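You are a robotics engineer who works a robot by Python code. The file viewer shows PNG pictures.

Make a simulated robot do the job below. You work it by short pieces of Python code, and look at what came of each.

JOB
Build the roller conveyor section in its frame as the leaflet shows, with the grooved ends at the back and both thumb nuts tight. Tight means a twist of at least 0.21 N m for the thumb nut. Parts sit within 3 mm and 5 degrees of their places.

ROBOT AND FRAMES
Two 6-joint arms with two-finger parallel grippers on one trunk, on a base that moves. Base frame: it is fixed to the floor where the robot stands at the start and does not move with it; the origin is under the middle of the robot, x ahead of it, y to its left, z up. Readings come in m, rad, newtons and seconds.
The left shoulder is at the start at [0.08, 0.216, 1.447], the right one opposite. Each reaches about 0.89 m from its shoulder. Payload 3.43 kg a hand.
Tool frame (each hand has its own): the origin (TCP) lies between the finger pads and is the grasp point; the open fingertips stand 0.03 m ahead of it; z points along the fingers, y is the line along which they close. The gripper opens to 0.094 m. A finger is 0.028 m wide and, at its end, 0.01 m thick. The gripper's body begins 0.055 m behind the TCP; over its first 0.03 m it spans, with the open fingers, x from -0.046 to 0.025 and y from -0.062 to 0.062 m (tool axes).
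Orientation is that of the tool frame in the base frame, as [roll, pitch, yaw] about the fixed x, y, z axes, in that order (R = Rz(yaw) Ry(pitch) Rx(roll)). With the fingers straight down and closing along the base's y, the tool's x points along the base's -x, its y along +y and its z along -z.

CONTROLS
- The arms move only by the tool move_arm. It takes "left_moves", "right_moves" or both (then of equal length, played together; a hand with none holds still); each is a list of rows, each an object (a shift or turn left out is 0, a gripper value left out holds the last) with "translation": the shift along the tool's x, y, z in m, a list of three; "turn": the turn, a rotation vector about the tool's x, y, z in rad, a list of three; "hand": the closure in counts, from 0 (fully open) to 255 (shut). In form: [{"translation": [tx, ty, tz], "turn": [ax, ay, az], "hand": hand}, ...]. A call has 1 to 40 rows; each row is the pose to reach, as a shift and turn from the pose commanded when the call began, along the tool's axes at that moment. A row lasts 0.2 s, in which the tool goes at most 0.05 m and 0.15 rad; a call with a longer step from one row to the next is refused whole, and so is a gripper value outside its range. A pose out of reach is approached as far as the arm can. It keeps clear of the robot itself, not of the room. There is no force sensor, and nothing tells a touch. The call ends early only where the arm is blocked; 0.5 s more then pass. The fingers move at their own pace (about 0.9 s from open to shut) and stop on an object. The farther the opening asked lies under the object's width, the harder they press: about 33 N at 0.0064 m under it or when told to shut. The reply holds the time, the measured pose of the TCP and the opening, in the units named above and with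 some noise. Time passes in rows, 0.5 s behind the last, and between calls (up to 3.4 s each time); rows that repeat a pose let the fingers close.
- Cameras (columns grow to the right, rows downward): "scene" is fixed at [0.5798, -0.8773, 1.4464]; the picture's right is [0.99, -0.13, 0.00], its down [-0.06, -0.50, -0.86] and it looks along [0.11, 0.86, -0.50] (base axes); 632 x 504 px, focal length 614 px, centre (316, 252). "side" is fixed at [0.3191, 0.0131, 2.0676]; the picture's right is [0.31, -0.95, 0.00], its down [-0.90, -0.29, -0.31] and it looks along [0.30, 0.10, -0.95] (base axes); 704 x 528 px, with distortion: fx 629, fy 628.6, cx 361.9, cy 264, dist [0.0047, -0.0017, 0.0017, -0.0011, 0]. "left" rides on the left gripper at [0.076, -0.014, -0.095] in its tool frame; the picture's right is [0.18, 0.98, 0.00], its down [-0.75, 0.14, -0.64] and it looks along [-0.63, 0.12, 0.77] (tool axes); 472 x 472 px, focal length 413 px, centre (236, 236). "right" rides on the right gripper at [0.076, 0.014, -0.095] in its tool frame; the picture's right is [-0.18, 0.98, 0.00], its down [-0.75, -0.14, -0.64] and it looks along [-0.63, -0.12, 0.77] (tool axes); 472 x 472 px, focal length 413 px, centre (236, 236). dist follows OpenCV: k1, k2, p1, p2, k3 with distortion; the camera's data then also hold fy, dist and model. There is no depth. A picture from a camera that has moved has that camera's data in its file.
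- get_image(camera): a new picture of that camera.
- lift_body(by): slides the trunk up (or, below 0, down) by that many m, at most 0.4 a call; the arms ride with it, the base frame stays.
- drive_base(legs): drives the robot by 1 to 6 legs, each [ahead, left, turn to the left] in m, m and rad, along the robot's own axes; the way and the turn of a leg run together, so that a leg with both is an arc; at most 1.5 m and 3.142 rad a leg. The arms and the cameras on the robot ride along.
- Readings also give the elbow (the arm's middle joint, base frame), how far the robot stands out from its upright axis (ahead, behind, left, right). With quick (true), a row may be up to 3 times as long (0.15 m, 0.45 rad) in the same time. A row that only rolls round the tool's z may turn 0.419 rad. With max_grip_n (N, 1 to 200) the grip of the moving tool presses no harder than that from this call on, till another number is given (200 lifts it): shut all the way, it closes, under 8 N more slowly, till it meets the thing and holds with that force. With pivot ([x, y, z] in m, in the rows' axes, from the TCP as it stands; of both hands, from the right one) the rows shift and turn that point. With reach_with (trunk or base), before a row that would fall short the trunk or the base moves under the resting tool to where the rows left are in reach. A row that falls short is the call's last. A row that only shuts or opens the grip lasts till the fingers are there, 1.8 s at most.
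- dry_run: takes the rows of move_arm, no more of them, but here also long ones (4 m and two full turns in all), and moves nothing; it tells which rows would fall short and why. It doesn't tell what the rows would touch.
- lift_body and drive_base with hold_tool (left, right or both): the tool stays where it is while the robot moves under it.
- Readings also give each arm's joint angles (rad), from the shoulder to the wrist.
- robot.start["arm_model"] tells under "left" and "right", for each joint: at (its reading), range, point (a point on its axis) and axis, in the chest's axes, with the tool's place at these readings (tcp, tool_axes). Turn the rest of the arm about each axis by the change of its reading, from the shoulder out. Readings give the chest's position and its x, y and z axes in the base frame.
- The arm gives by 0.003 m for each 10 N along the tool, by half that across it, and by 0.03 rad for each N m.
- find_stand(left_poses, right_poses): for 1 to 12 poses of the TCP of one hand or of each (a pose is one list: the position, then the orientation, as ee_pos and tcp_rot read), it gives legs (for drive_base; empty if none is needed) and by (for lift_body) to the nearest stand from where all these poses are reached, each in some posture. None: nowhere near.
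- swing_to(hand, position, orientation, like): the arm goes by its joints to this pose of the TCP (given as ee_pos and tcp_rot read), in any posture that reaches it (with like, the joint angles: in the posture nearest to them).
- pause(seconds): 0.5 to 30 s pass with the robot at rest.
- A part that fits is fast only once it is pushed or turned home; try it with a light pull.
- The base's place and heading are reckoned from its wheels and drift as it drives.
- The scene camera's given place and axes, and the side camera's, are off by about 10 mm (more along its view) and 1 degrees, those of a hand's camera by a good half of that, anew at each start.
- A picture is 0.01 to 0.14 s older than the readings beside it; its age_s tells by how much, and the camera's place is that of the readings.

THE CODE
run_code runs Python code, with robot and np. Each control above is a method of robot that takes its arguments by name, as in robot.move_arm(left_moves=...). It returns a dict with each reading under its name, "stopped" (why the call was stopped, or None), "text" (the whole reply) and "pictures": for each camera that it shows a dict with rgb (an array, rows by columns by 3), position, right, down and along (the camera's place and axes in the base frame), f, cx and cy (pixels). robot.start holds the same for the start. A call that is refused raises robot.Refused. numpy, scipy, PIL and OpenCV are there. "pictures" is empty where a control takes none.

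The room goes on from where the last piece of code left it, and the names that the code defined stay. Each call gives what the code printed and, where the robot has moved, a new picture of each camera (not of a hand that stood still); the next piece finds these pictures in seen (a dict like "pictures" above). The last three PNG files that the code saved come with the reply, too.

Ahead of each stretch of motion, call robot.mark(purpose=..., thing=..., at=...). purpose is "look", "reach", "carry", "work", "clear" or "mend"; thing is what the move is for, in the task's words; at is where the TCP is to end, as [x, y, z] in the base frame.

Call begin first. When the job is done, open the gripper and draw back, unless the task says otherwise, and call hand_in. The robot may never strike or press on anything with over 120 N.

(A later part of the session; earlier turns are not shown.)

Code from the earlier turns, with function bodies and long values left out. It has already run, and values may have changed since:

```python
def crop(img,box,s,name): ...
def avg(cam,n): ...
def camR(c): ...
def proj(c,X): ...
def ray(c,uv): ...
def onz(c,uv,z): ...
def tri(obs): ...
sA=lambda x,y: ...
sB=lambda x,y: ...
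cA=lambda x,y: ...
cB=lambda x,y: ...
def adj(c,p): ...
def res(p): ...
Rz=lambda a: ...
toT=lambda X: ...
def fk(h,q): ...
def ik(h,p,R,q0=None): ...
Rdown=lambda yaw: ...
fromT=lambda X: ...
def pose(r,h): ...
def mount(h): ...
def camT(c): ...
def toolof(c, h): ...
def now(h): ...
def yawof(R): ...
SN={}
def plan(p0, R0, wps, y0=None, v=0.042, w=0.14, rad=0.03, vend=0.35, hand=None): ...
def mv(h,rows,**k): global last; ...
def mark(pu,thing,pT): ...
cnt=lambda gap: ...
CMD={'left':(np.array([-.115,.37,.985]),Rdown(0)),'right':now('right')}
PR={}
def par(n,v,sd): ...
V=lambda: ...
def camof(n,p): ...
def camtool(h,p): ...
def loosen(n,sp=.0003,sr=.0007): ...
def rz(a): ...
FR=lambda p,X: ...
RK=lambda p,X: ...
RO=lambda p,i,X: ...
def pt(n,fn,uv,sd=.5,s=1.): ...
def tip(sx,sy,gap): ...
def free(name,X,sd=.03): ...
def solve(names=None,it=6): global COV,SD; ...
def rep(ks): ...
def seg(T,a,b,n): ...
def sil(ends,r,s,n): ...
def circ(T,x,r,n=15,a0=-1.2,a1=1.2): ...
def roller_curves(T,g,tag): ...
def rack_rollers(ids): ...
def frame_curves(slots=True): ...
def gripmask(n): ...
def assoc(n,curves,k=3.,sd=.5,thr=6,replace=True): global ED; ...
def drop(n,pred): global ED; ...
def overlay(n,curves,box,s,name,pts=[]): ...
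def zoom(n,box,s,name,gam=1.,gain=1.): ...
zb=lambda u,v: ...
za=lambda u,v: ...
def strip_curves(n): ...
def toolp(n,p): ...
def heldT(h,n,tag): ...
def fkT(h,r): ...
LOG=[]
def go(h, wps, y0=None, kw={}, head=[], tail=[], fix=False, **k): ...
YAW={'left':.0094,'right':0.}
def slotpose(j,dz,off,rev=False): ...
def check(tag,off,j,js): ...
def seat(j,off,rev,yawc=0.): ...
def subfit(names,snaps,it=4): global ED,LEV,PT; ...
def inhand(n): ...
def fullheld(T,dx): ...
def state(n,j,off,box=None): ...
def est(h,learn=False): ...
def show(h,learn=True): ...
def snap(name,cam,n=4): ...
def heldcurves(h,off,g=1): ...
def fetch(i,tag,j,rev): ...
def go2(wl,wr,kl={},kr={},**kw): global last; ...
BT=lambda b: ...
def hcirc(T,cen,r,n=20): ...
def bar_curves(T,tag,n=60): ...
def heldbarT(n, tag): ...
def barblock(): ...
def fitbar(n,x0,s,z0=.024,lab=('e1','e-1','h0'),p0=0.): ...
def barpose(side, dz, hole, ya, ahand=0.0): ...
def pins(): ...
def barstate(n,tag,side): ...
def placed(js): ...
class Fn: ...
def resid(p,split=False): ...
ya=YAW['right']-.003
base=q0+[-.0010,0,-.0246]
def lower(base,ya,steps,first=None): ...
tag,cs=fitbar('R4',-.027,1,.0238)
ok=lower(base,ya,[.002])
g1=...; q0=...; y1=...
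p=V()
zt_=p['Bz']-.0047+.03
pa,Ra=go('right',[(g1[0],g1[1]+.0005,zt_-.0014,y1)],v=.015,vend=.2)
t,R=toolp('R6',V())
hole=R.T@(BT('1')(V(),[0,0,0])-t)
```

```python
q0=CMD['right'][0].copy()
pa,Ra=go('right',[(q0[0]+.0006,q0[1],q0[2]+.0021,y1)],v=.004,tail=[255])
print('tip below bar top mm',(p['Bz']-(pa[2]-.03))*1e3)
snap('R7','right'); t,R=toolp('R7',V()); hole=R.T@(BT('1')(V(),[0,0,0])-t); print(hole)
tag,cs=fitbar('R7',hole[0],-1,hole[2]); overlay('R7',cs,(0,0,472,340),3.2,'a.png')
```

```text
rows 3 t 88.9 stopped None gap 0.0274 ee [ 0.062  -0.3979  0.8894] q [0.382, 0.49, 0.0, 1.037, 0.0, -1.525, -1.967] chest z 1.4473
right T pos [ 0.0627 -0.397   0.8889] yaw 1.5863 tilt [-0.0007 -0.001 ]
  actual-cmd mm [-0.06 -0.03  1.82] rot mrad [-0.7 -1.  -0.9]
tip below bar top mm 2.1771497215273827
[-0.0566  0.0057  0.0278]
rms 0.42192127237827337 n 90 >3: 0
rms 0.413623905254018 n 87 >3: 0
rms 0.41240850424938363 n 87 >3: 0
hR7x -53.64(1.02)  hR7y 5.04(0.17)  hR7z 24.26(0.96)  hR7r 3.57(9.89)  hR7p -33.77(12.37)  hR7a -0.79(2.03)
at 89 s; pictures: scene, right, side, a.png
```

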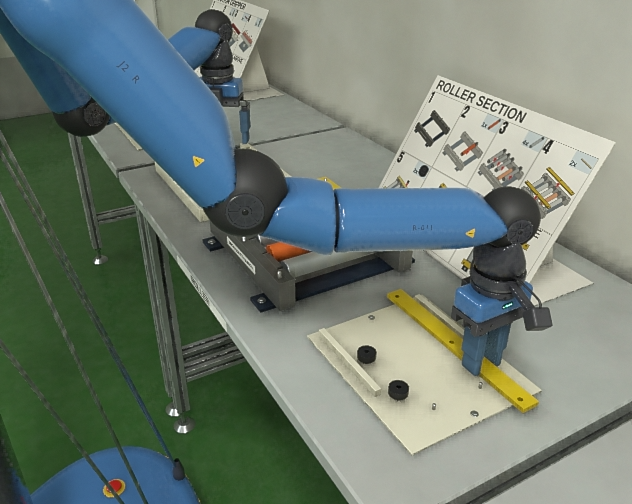

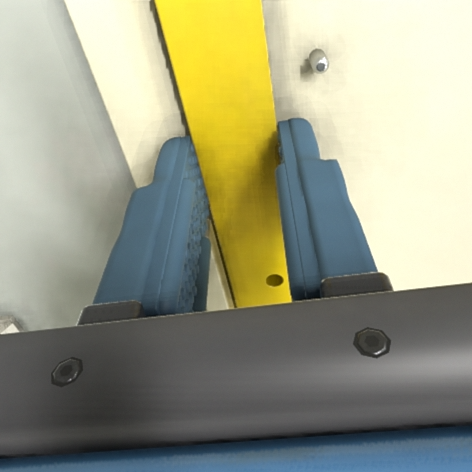

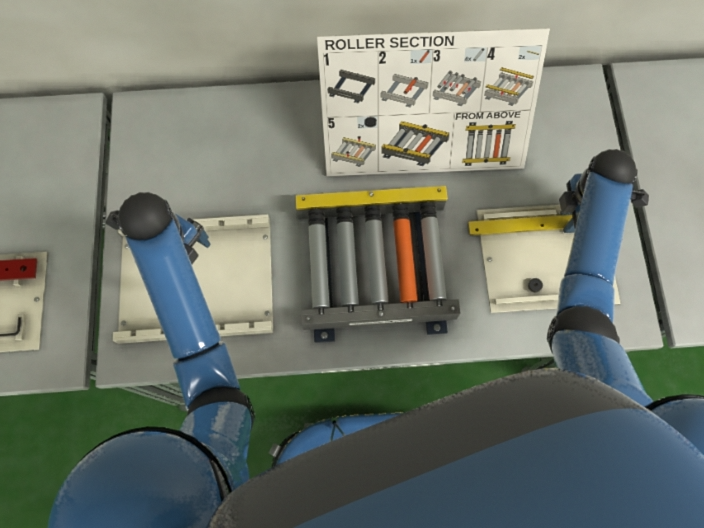

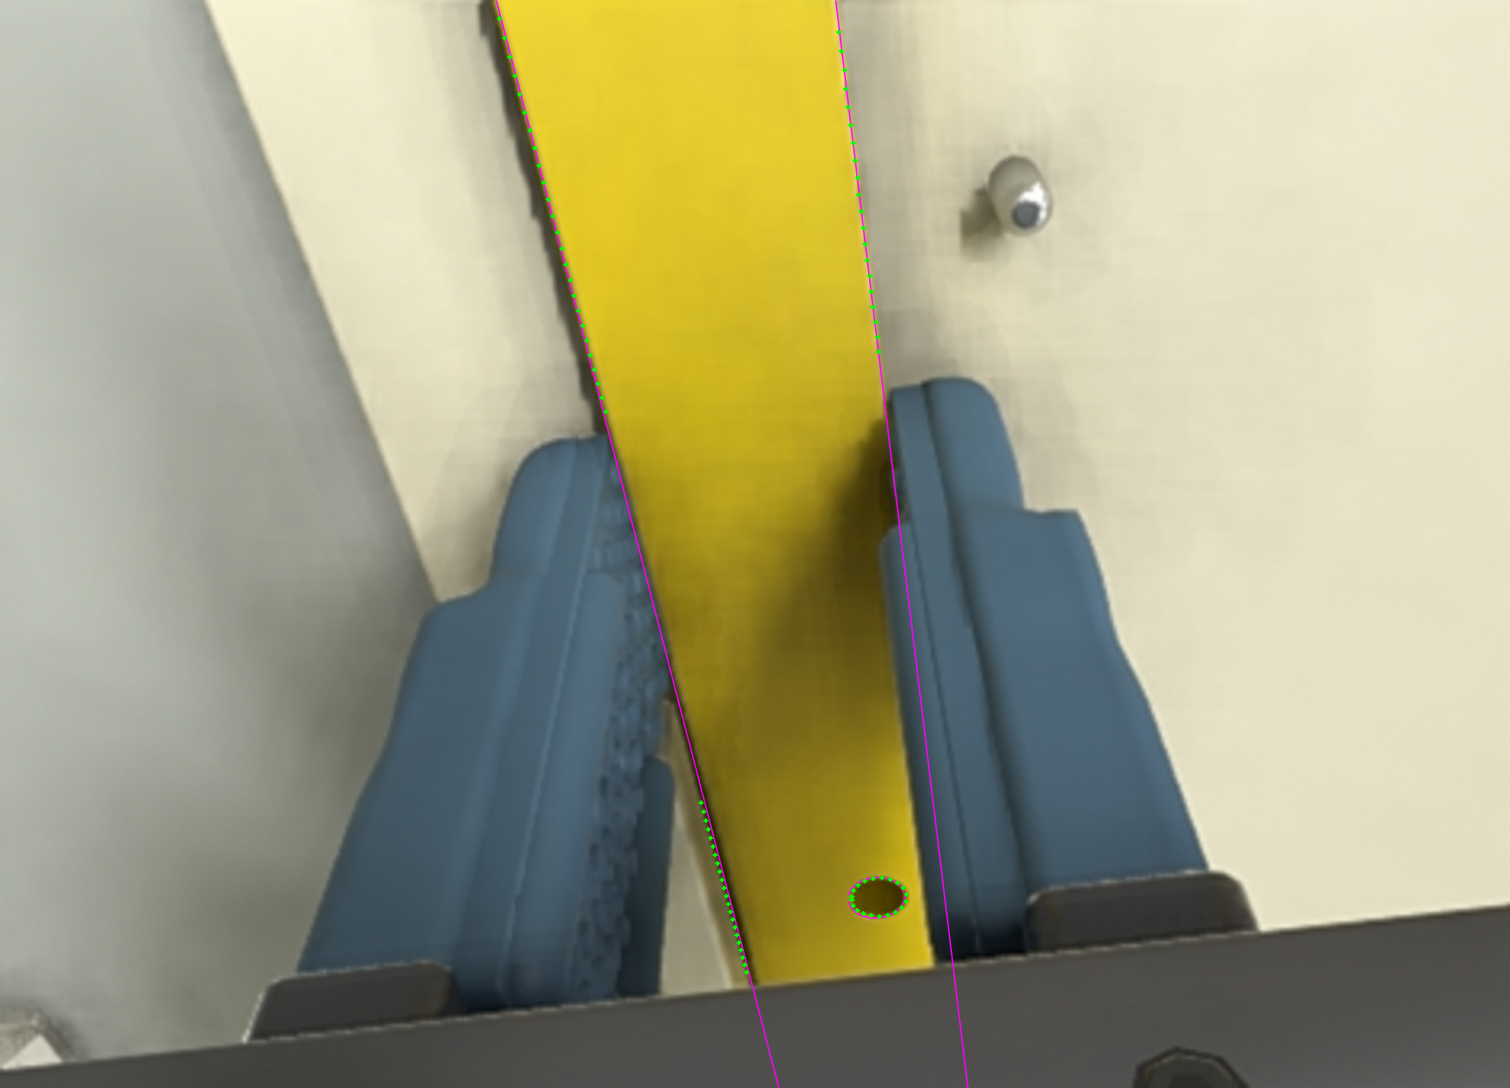

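```python
q0=CMD['right'][0].copy(); mark('mend','far yellow bar (deeper grip)',(q0[0],q0[1],.8865))
pa,Ra=go('right',[(q0[0],q0[1],q0[2]-.0013,y1)],v=.004,head=[cnt(.035)])
dep=p['Bz']-(pa[2]-.03); print('tip below bar top mm',dep*1e3)
if dep>.0035:
    mv('right',[{'hand':255}]); pa,Ra=show('right'); print('tip below bar top mm',(p['Bz']-(pa[2]-.03))*1e3)
snap('R8','right'); t,R=toolp('R8',V()); hole=R.T@(BT('1')(V(),[0,0,0])-t); print(hole)
overlay('R8',bar_curves(BT('1'),'B1'),(0,0,472,340),3.2,'a.png')
```

```text
rows 3 t 90.2 stopped None gap 0.0357 ee [ 0.0612 -0.3969  0.8872] q [0.384, 0.49, 0.0, 1.031, 0.0, -1.52, -1.967] chest z 1.4472
right T pos [ 0.0619 -0.3976  0.8869] yaw 1.5850 tilt [-0.0005 -0.0002]
  actual-cmd mm [-0.87 -0.54  1.13] rot mrad [-0.5 -0.2 -2.2]
tip below bar top mm 4.1713896928778915
rows 1 t 90.9 stopped None gap 0.0273 ee [ 0.0614 -0.3969  0.8869] q [0.384, 0.49, 0.0, 1.028, 0.0, -1.518, -1.967] chest z 1.4472
right T pos [ 0.0617 -0.3975  0.8862] yaw 1.5850 tilt [-0.0002  0.0004]
tip below bar top mm 4.879546634898868
[-0.0569  0.0048  0.0251]
at 91 s; pictures: scene, side, a.png
```

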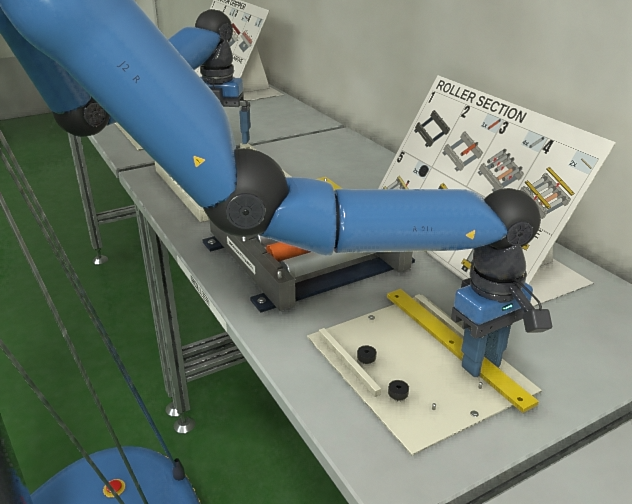

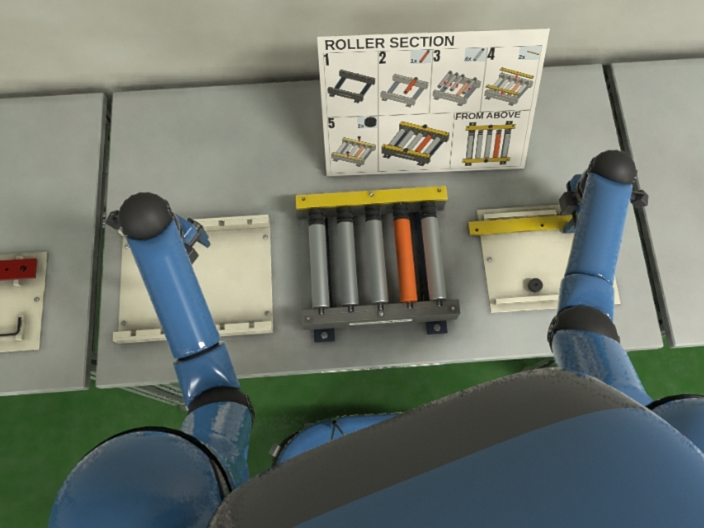

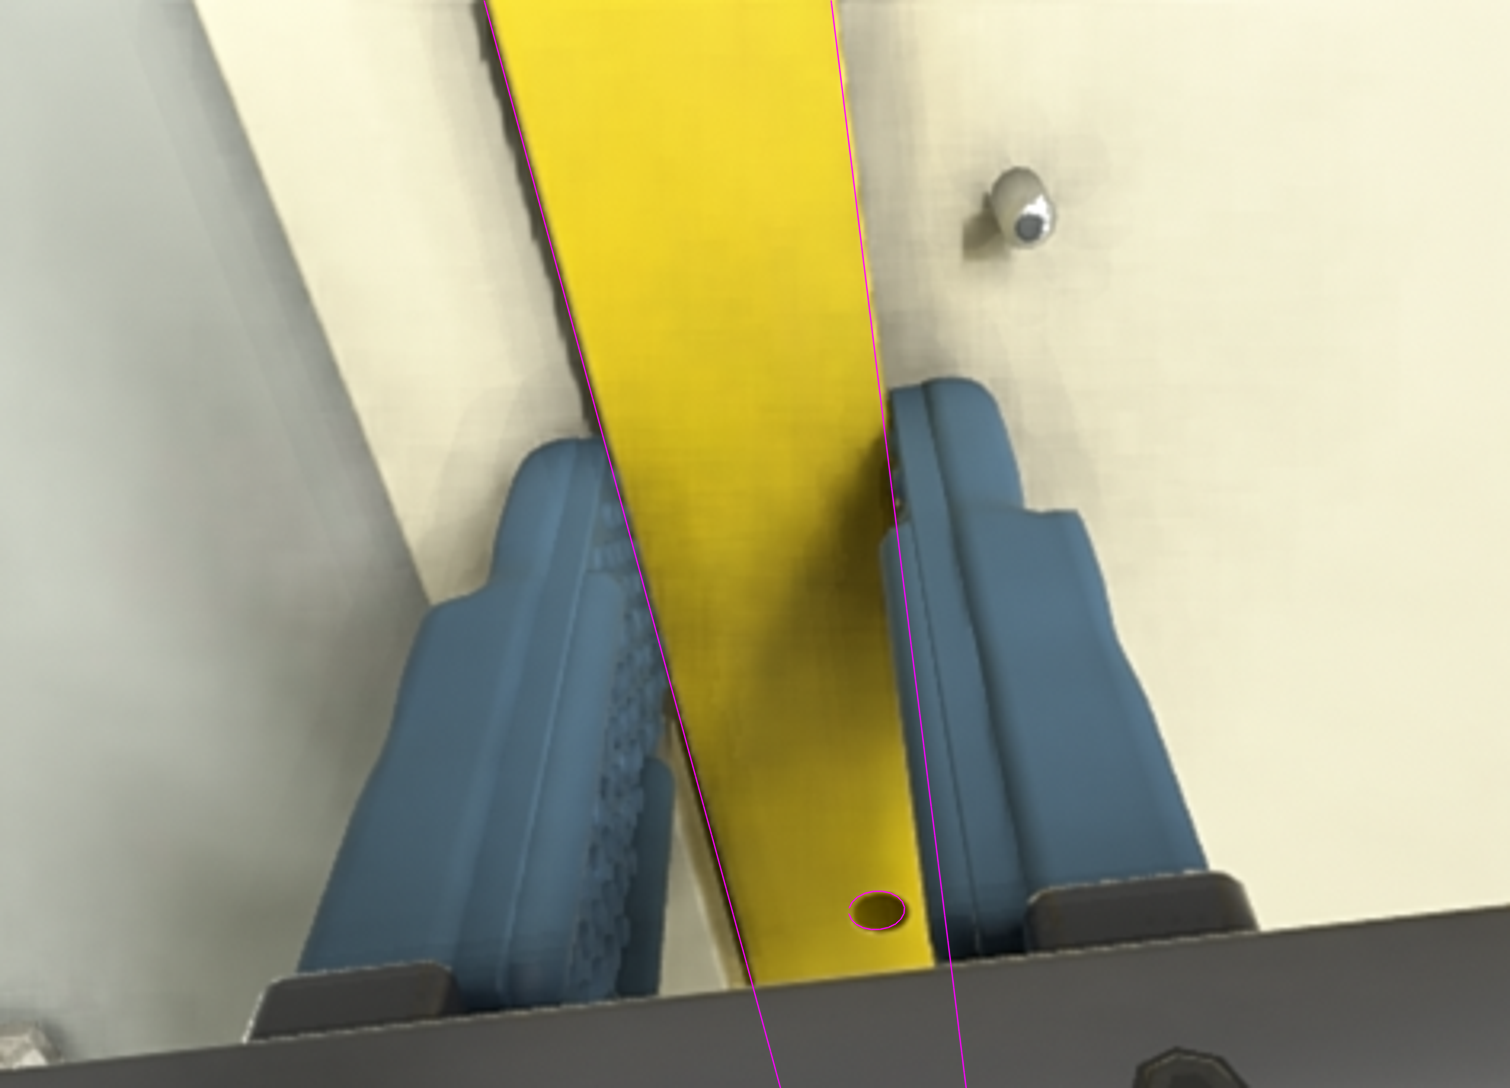

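```python
hole[0]-=.0003
mark('carry','yellow bar to the front rail',barpose(-1,.009,hole,np.pi/2))
q0=CMD['right'][0].copy()
go('right',[(q0[0]-.002,q0[1],q0[2]+.012,y1),(q0[0]-.004,q0[1],q0[2]+.045,y1)],v=.016,rad=.005,vend=.5)
snap('R9','right'); tag,cs=fitbar('R9',hole[0],-1,hole[2]); T=heldbarT('R9',tag)
C5,_=avg('scene',3); SN['C5']=dict(camT(C5),cam='scene'); overlay('R9',cs,(0,0,472,340),2.5,'a.png'); overlay('C5',bar_curves(T,tag,20),(375,255,560,410),7,'b.png')
```

```text
rows 4 t 92.0 stopped None gap 0.0276 ee [ 0.0591 -0.3973  0.9321] q [0.384, 0.466, 0.0, 1.213, -0.003, -1.677, -1.969] chest z 1.4472
right T pos [ 0.0592 -0.3973  0.9321] yaw 1.5864 tilt [-0.0034 -0.0003]
  actual-cmd mm [ 0.45 -0.3   1.4 ] rot mrad [-3.4 -0.3 -0.8]
rms 0.0917338692478386 n 87 >3: 0
rms 0.09200703138913931 n 89 >3: 0
rms 0.09119330821976192 n 89 >3: 0
hR9x -57.98(1.06)  hR9y 5.22(0.17)  hR9z 25.56(0.98)  hR9r -0.58(9.88)  hR9p -7.93(11.67)  hR9a -4.37(1.94)
at 92 s; pictures: scene, right, side, a.png, b.png
```

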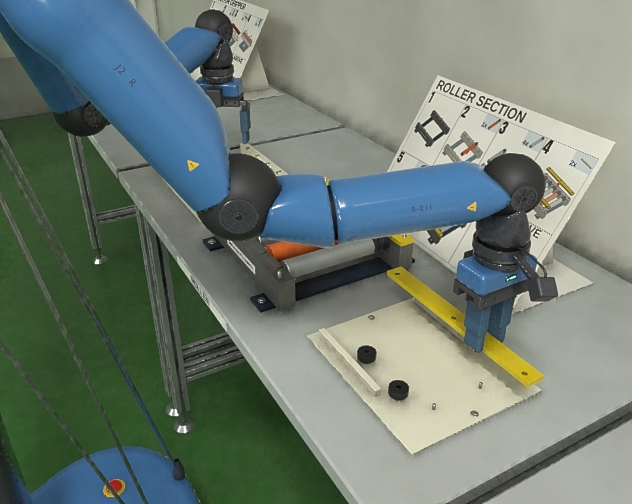

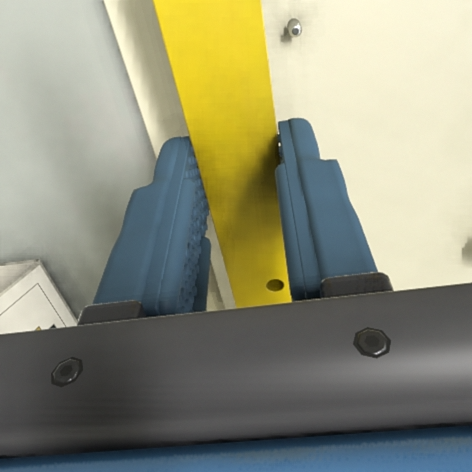

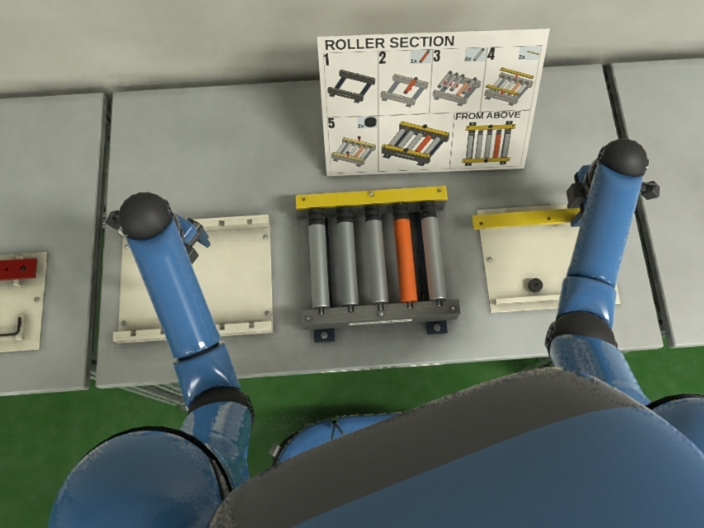

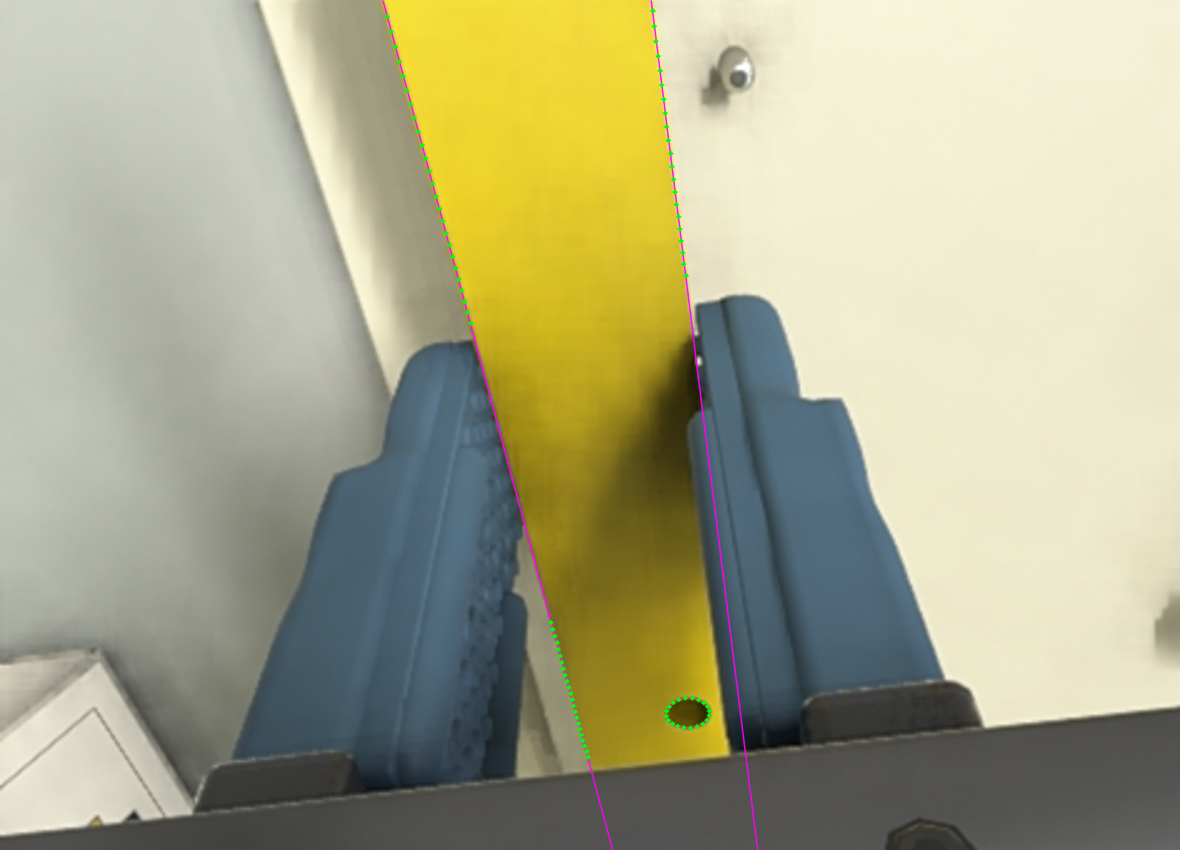

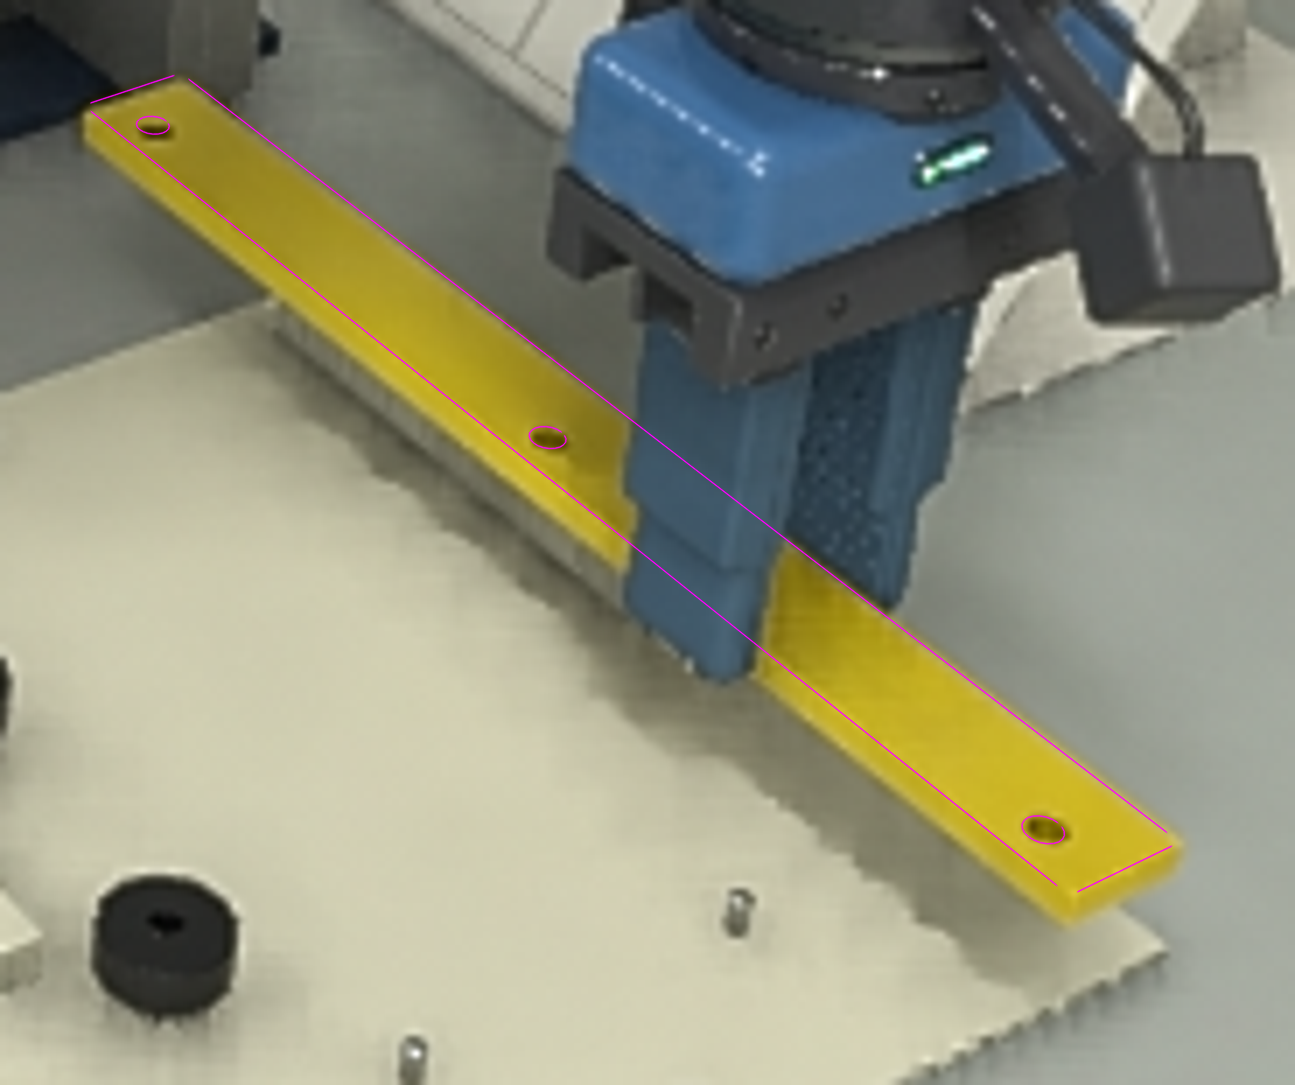

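```python
hole=np.array([-.0573,.0051,.0251]); tg=barpose(-1,.025,hole,np.pi/2,-.003); print(tg); q0=CMD['right'][0].copy(); tg[2]-=.001
go('right',[(q0[0],q0[1],.974,y1),(tg[0],tg[1],.971,tg[3]),tg],rad=.035,v=.032,vend=.2)
snap('R10','right'); tag,cs=fitbar('R10',hole[0],-1,hole[2]); barstate('R10',tag,-1)
```

```text
[-0.118  -0.0523  0.9665  1.5809]
rows 16 t 95.5 stopped None gap 0.0276 ee [-0.1186 -0.0518  0.9667] q [-0.466, -0.019, 0.0, 1.983, -0.003, -1.965, -1.119] chest z 1.4472
right T pos [-0.1179 -0.0524  0.9664] yaw 1.5851 tilt [-0.0031 -0.    ]
  actual-cmd mm [ 0.15 -0.1   0.91] rot mrad [-3.1 -0.   4.2]
rms 0.11496299396630193 n 87 >3: 0
rms 0.11466591941146878 n 89 >3: 0
rms 0.11422852583013336 n 89 >3: 0
hR10x -57.73(1.06)  hR10y 5.22(0.17)  hR10z 25.29(0.98)  hR10r -0.12(9.87)  hR10p 6.08(11.47)  hR10a -2.77(1.93)
hole underside vs pin foot mm 1 [-0.8  0.1 23.3]
hole underside vs pin foot mm 0 [-0.2  0.1 24.5]
hole underside vs pin foot mm -1 [ 0.3  0.2 25.8]
at 96 s; pictures: scene, right, side, a.png, b.png, c.png
```

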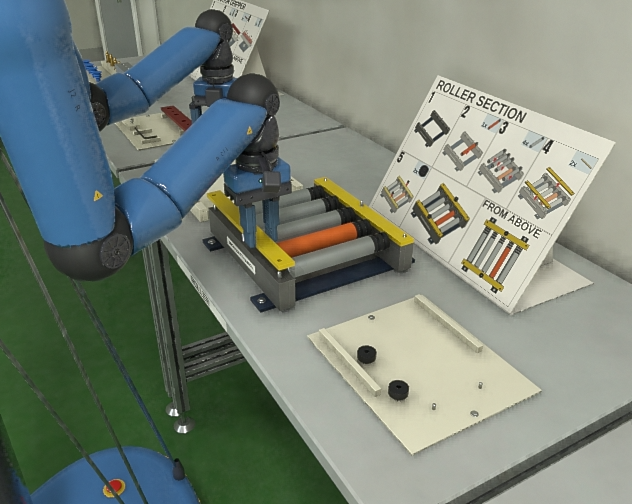

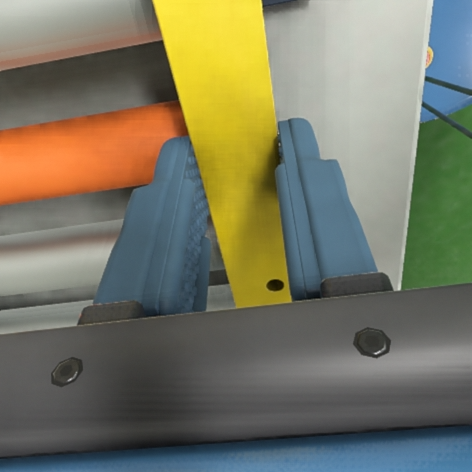

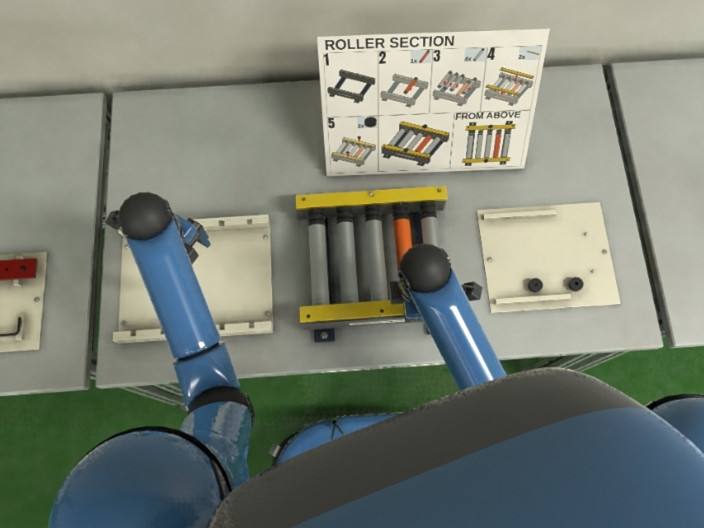

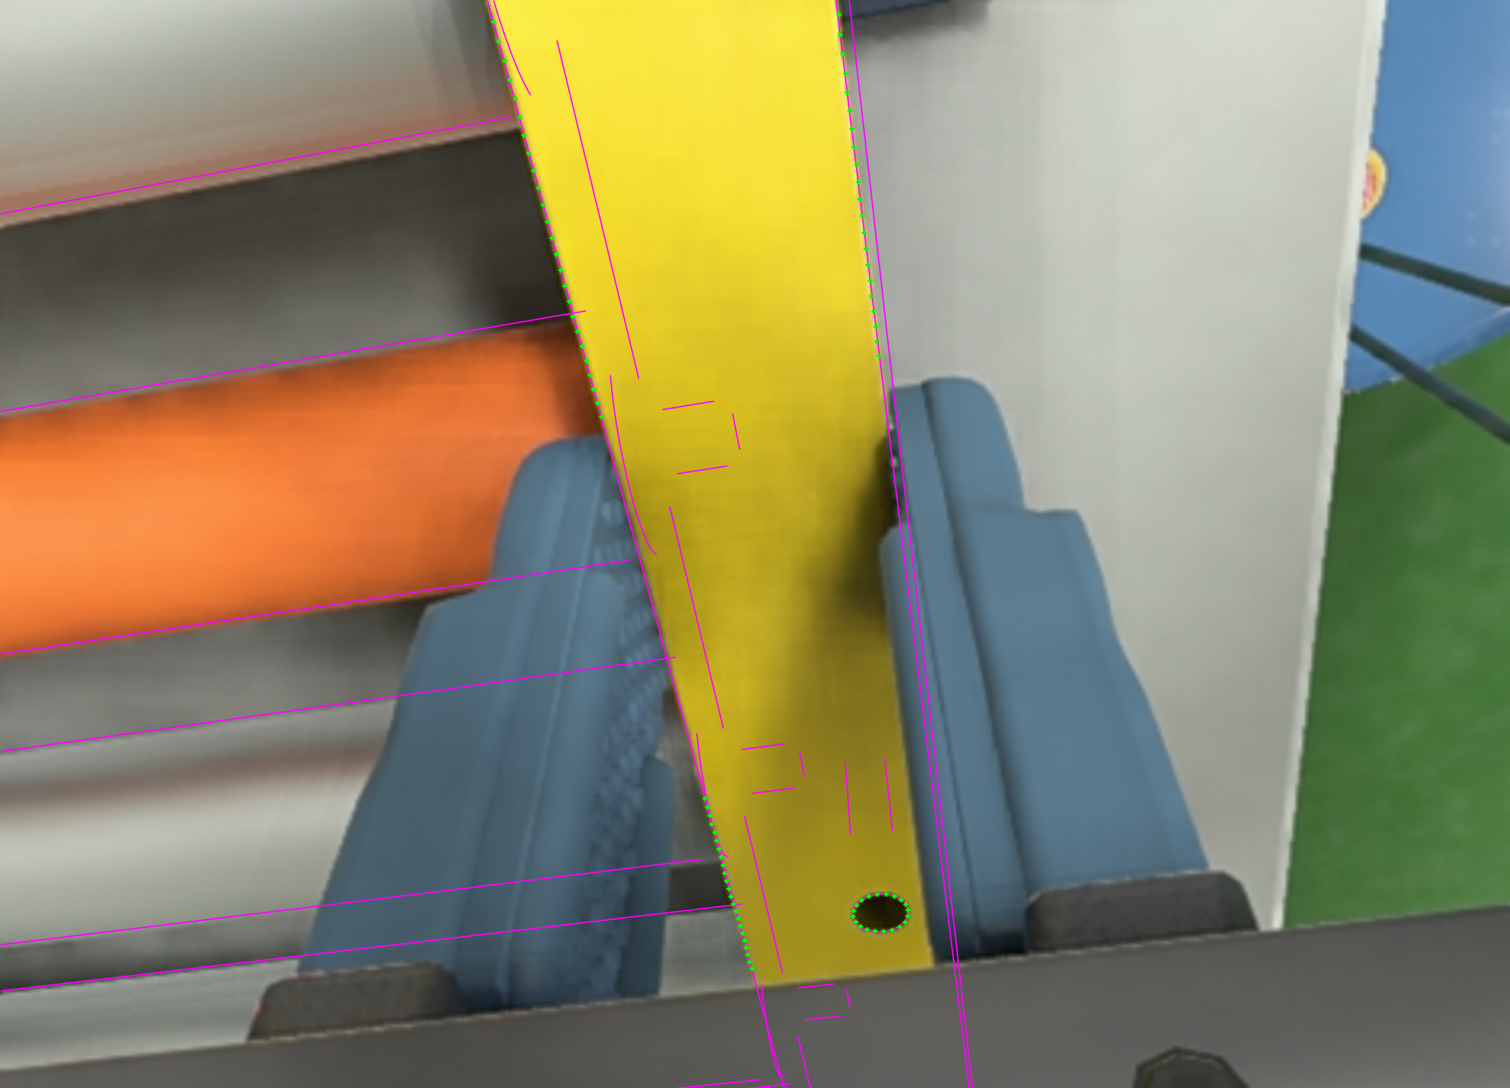

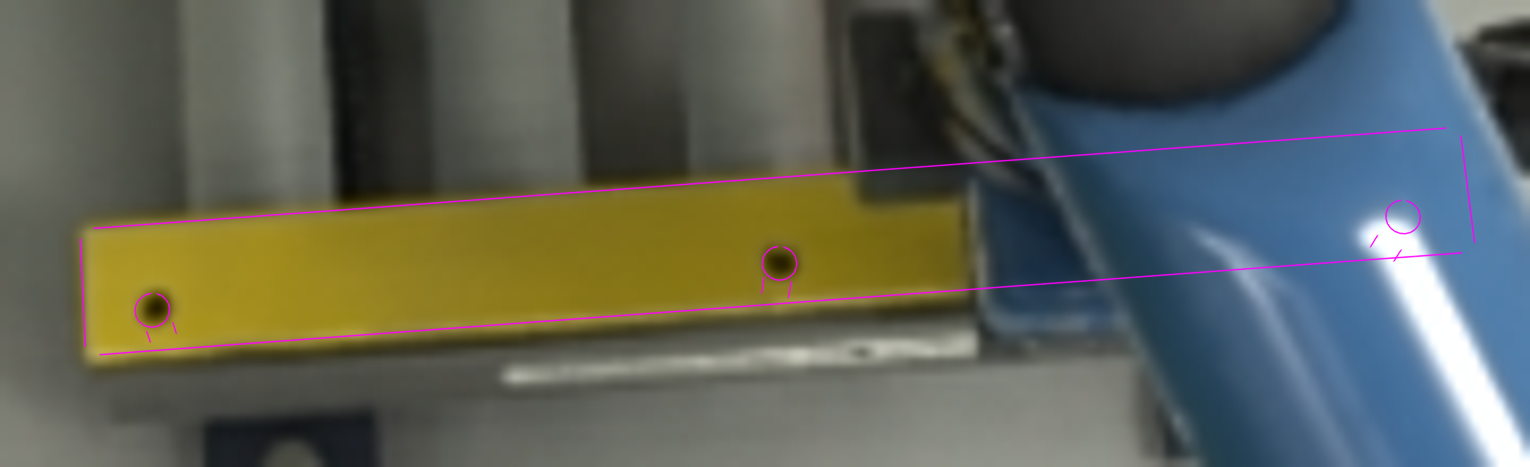

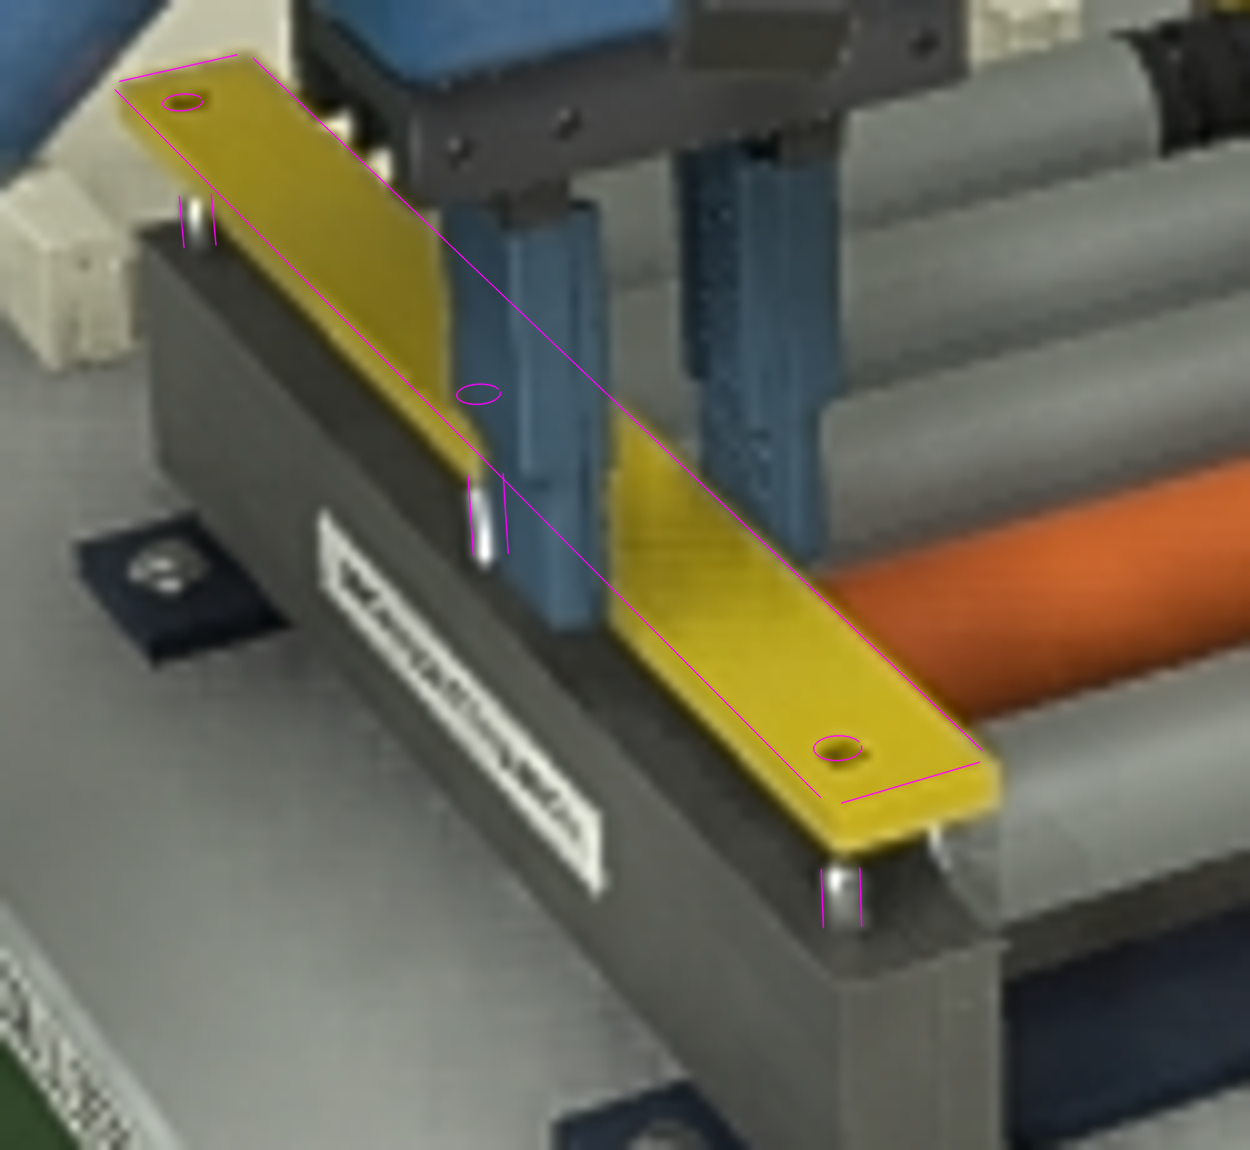

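```python
for n in ('R4','R7','R9'):
    drop(n,lambda l:True)
    for k in [k for k in PR if k.startswith('h'+n)]: PR.pop(k)
loosen('R10',.0007,.0015)
PR['hR10z'][1:]=[.0251,.0006]; PR['hR10y'][1:]=[.00506,.0002]; PR['hR10x'][1:]=[-.0573,.0005]
assoc('R10',[c for c in placed([-2,-1,0]) if 'sil' in c[0]],5,sd=.7)
SN['S8']=SN['S5']; SN['C8']=SN['C5']; T10=heldbarT('R10','hR10')
def blob(n,uv,r=3.):
    a=SN[n]['rgb'].astype(float)[...,0]; u=np.array(uv,float)
    for it in range(3):
        yy,xx=np.mgrid[int(u[1])-6:int(u[1])+7,int(u[0])-6:int(u[0])+7]; d=np.hypot(xx+.5-u[0],yy+.5-u[1]); v=a[yy,xx]; bg=np.median(v[(d>r)&(d<r+1)]); w=np.clip(bg-v-.25*(bg-v[d<r].min()),0,None)*(d<r)
        u=np.array([(w*(xx+.5)).sum(),(w*(yy+.5)).sum()])/w.sum()
    return u
for n,s,uv in (('S8',1,(290+154/8.5,280+308/8.5)),('S8',0,(290+780/8.5,280+263/8.5)),('C8',1,(213.6,195.1)),('C8',-1,(279.2,260.3))):
    u=blob(n,uv); print(n,uv,u); pt(n,lambda p,s=s:T10(p,[0,s*p['piny'],0]),u,.25)
solve(it=4)
rep([f'right{i}' for i in range(6)]); rep('piny pinx fx fy fa fz pdz p-2y p-1y p0y p1y'.split()); rep([f'R10_{i}' for i in range(6)]); rep(['hR10'+k for k in 'xyzrpa'])
barstate('R10','hR10',-1)
```

```text
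S8 (308.11764705882354, 316.2352941176471) [308.4347 316.271 ]
S8 (381.7647058823529, 310.94117647058823) [381.8454 310.9529]
C8 (213.6, 195.1) [213.9148 195.3202]
C8 (279.2, 260.3) [279.1657 260.5296]
rms 0.35425693558449833 n 1703 >3: 1
right0 -1.81(0.21)  right1 3.90(0.41)  right2 0.16(0.44)  right3 -1.23(2.18)  right4 -2.60(1.40)  right5 11.25(1.07)
piny 135.05(0.19)  pinx 121.23(0.38)  fx -2.58(0.40)  fy 6.68(0.26)  fa 12.78(1.14)  fz 908.50(0.70)  pdz -4.68(0.59)  p-2y 0.32(0.21)  p-1y 0.15(0.17)  p0y -0.52(0.19)  p1y 0.16(0.25)
R10_0 0.16(0.38)  R10_1 -0.62(0.34)  R10_2 -0.21(0.42)  R10_3 -0.06(1.45)  R10_4 -0.36(1.43)  R10_5 -0.24(1.25)
hR10x -57.60(0.31)  hR10y 5.14(0.12)  hR10z 25.12(0.43)  hR10r 0.35(9.65)  hR10p 3.13(2.98)  hR10a -1.91(1.56)
hole underside vs pin foot mm 1 [-0.3 -0.7 23.5]
hole underside vs pin foot mm 0 [ 0.1 -0.7 24.4]
hole underside vs pin foot mm -1 [ 0.5 -0.7 25.2]
at 96 s; pictures: a.png, b.png, c.png
```

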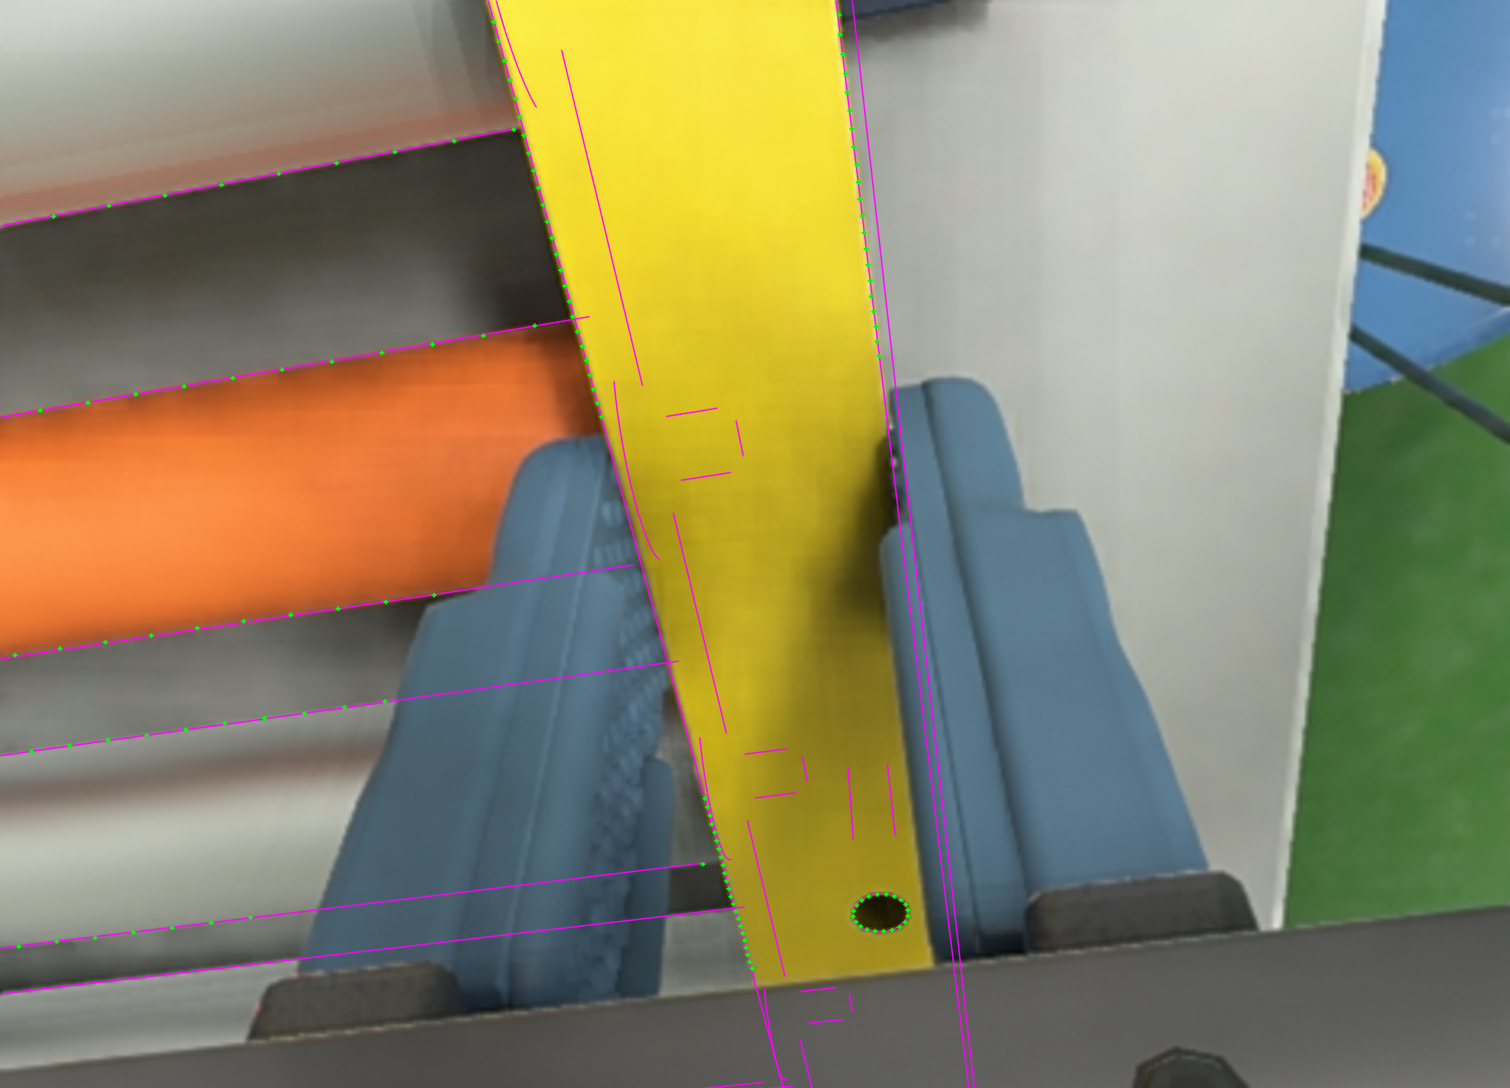

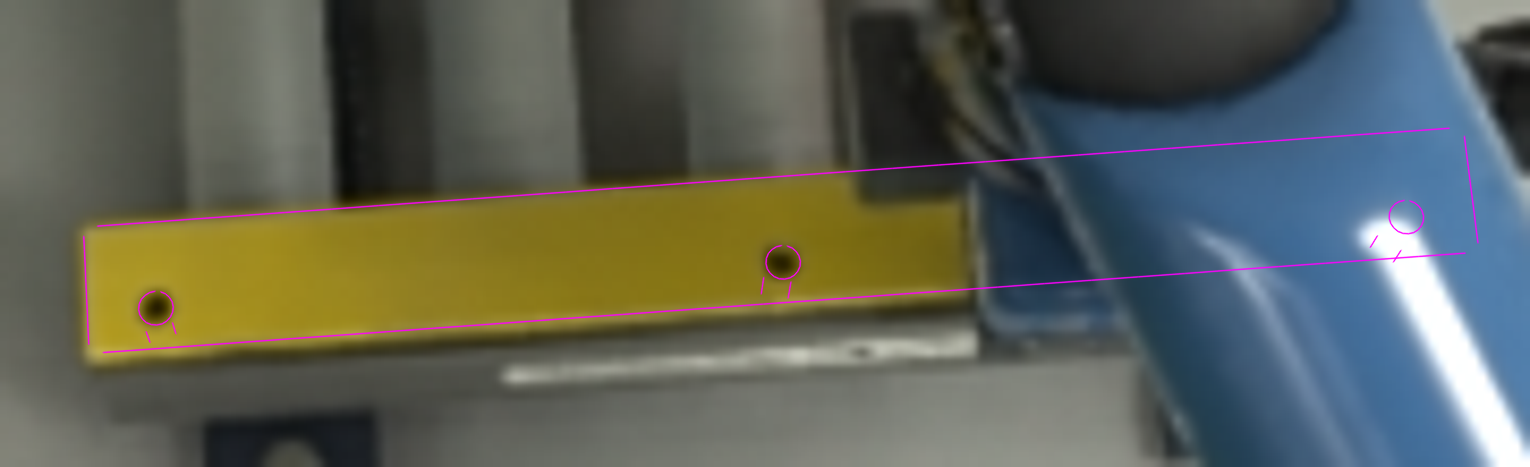

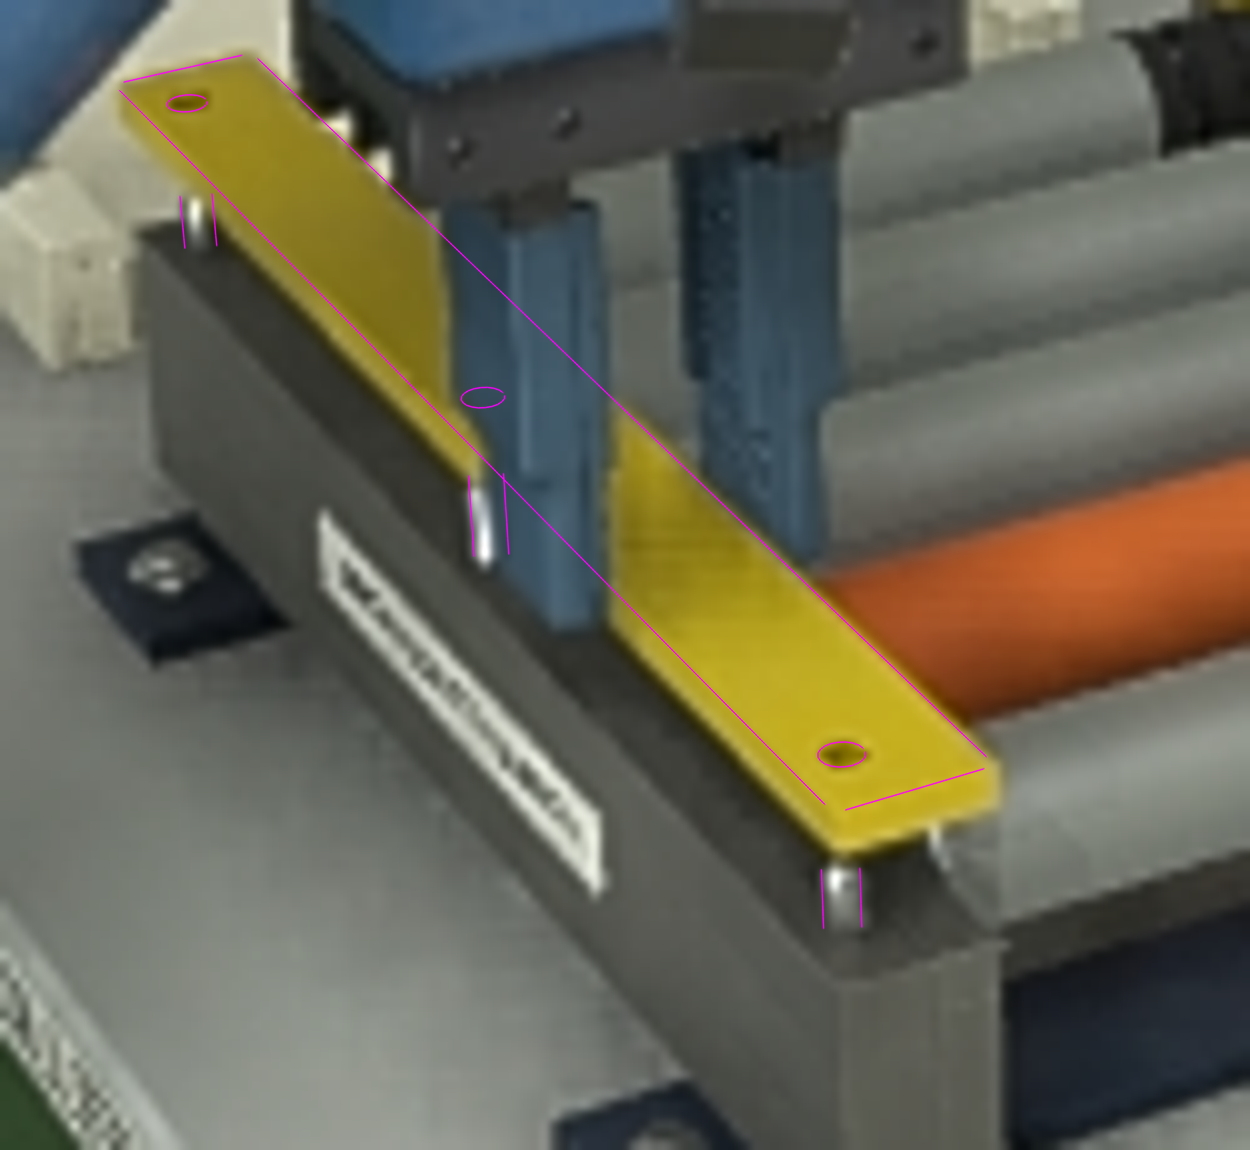

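```python
q0=CMD['right'][0].copy(); ya=YAW['right']-.001; base=q0+[-.0001,.0006,-.0244]
ok=lower(base,ya,[.013,.0083],.021)
snap('R11','right'); tag,cs=fitbar('R11',hole[0],-1,hole[2]); barstate('R11',tag,-1)
```

```text
rows 4 t 96.6 stopped None gap 0.0276 ee [-0.1184 -0.053   0.9541] q [-0.466, -0.024, 0.0, 1.955, -0.003, -1.93, -1.121] chest z 1.4472
right T pos [-0.1168 -0.0524  0.9556] yaw 1.5866 tilt [-0.0025 -0.001 ]
  actual-cmd mm [ 1.38 -0.69  1.54] rot mrad [-2.5 -1.   6.8]
rows 3 t 97.4 stopped None gap 0.0276 ee [-0.1185 -0.0536  0.9504] q [-0.466, -0.03, 0.0, 1.944, -0.003, -1.915, -1.119] chest z 1.4473
right T pos [-0.1178 -0.0529  0.9505] yaw 1.5848 tilt [-0.0028 -0.    ]
  actual-cmd mm [ 0.36 -1.22  1.17] rot mrad [-2.8 -0.   5. ]
rms 0.9912041220246111 n 86 >3: 4
rms 0.4205487131135161 n 86 >3: 0
rms 0.30121451140408906 n 88 >3: 0
hR11x -57.27(1.07)  hR11y 5.16(0.17)  hR11z 24.55(0.99)  hR11r -0.92(9.88)  hR11p -0.02(11.50)  hR11a -1.82(1.94)
hole underside vs pin foot mm 1 [-0.4 -0.9  8.9]
hole underside vs pin foot mm 0 [ 0.  -0.9  9.3]
hole underside vs pin foot mm -1 [ 0.4 -0.9  9.7]
at 97 s; pictures: scene, right, side, a.png, b.png, c.png
```

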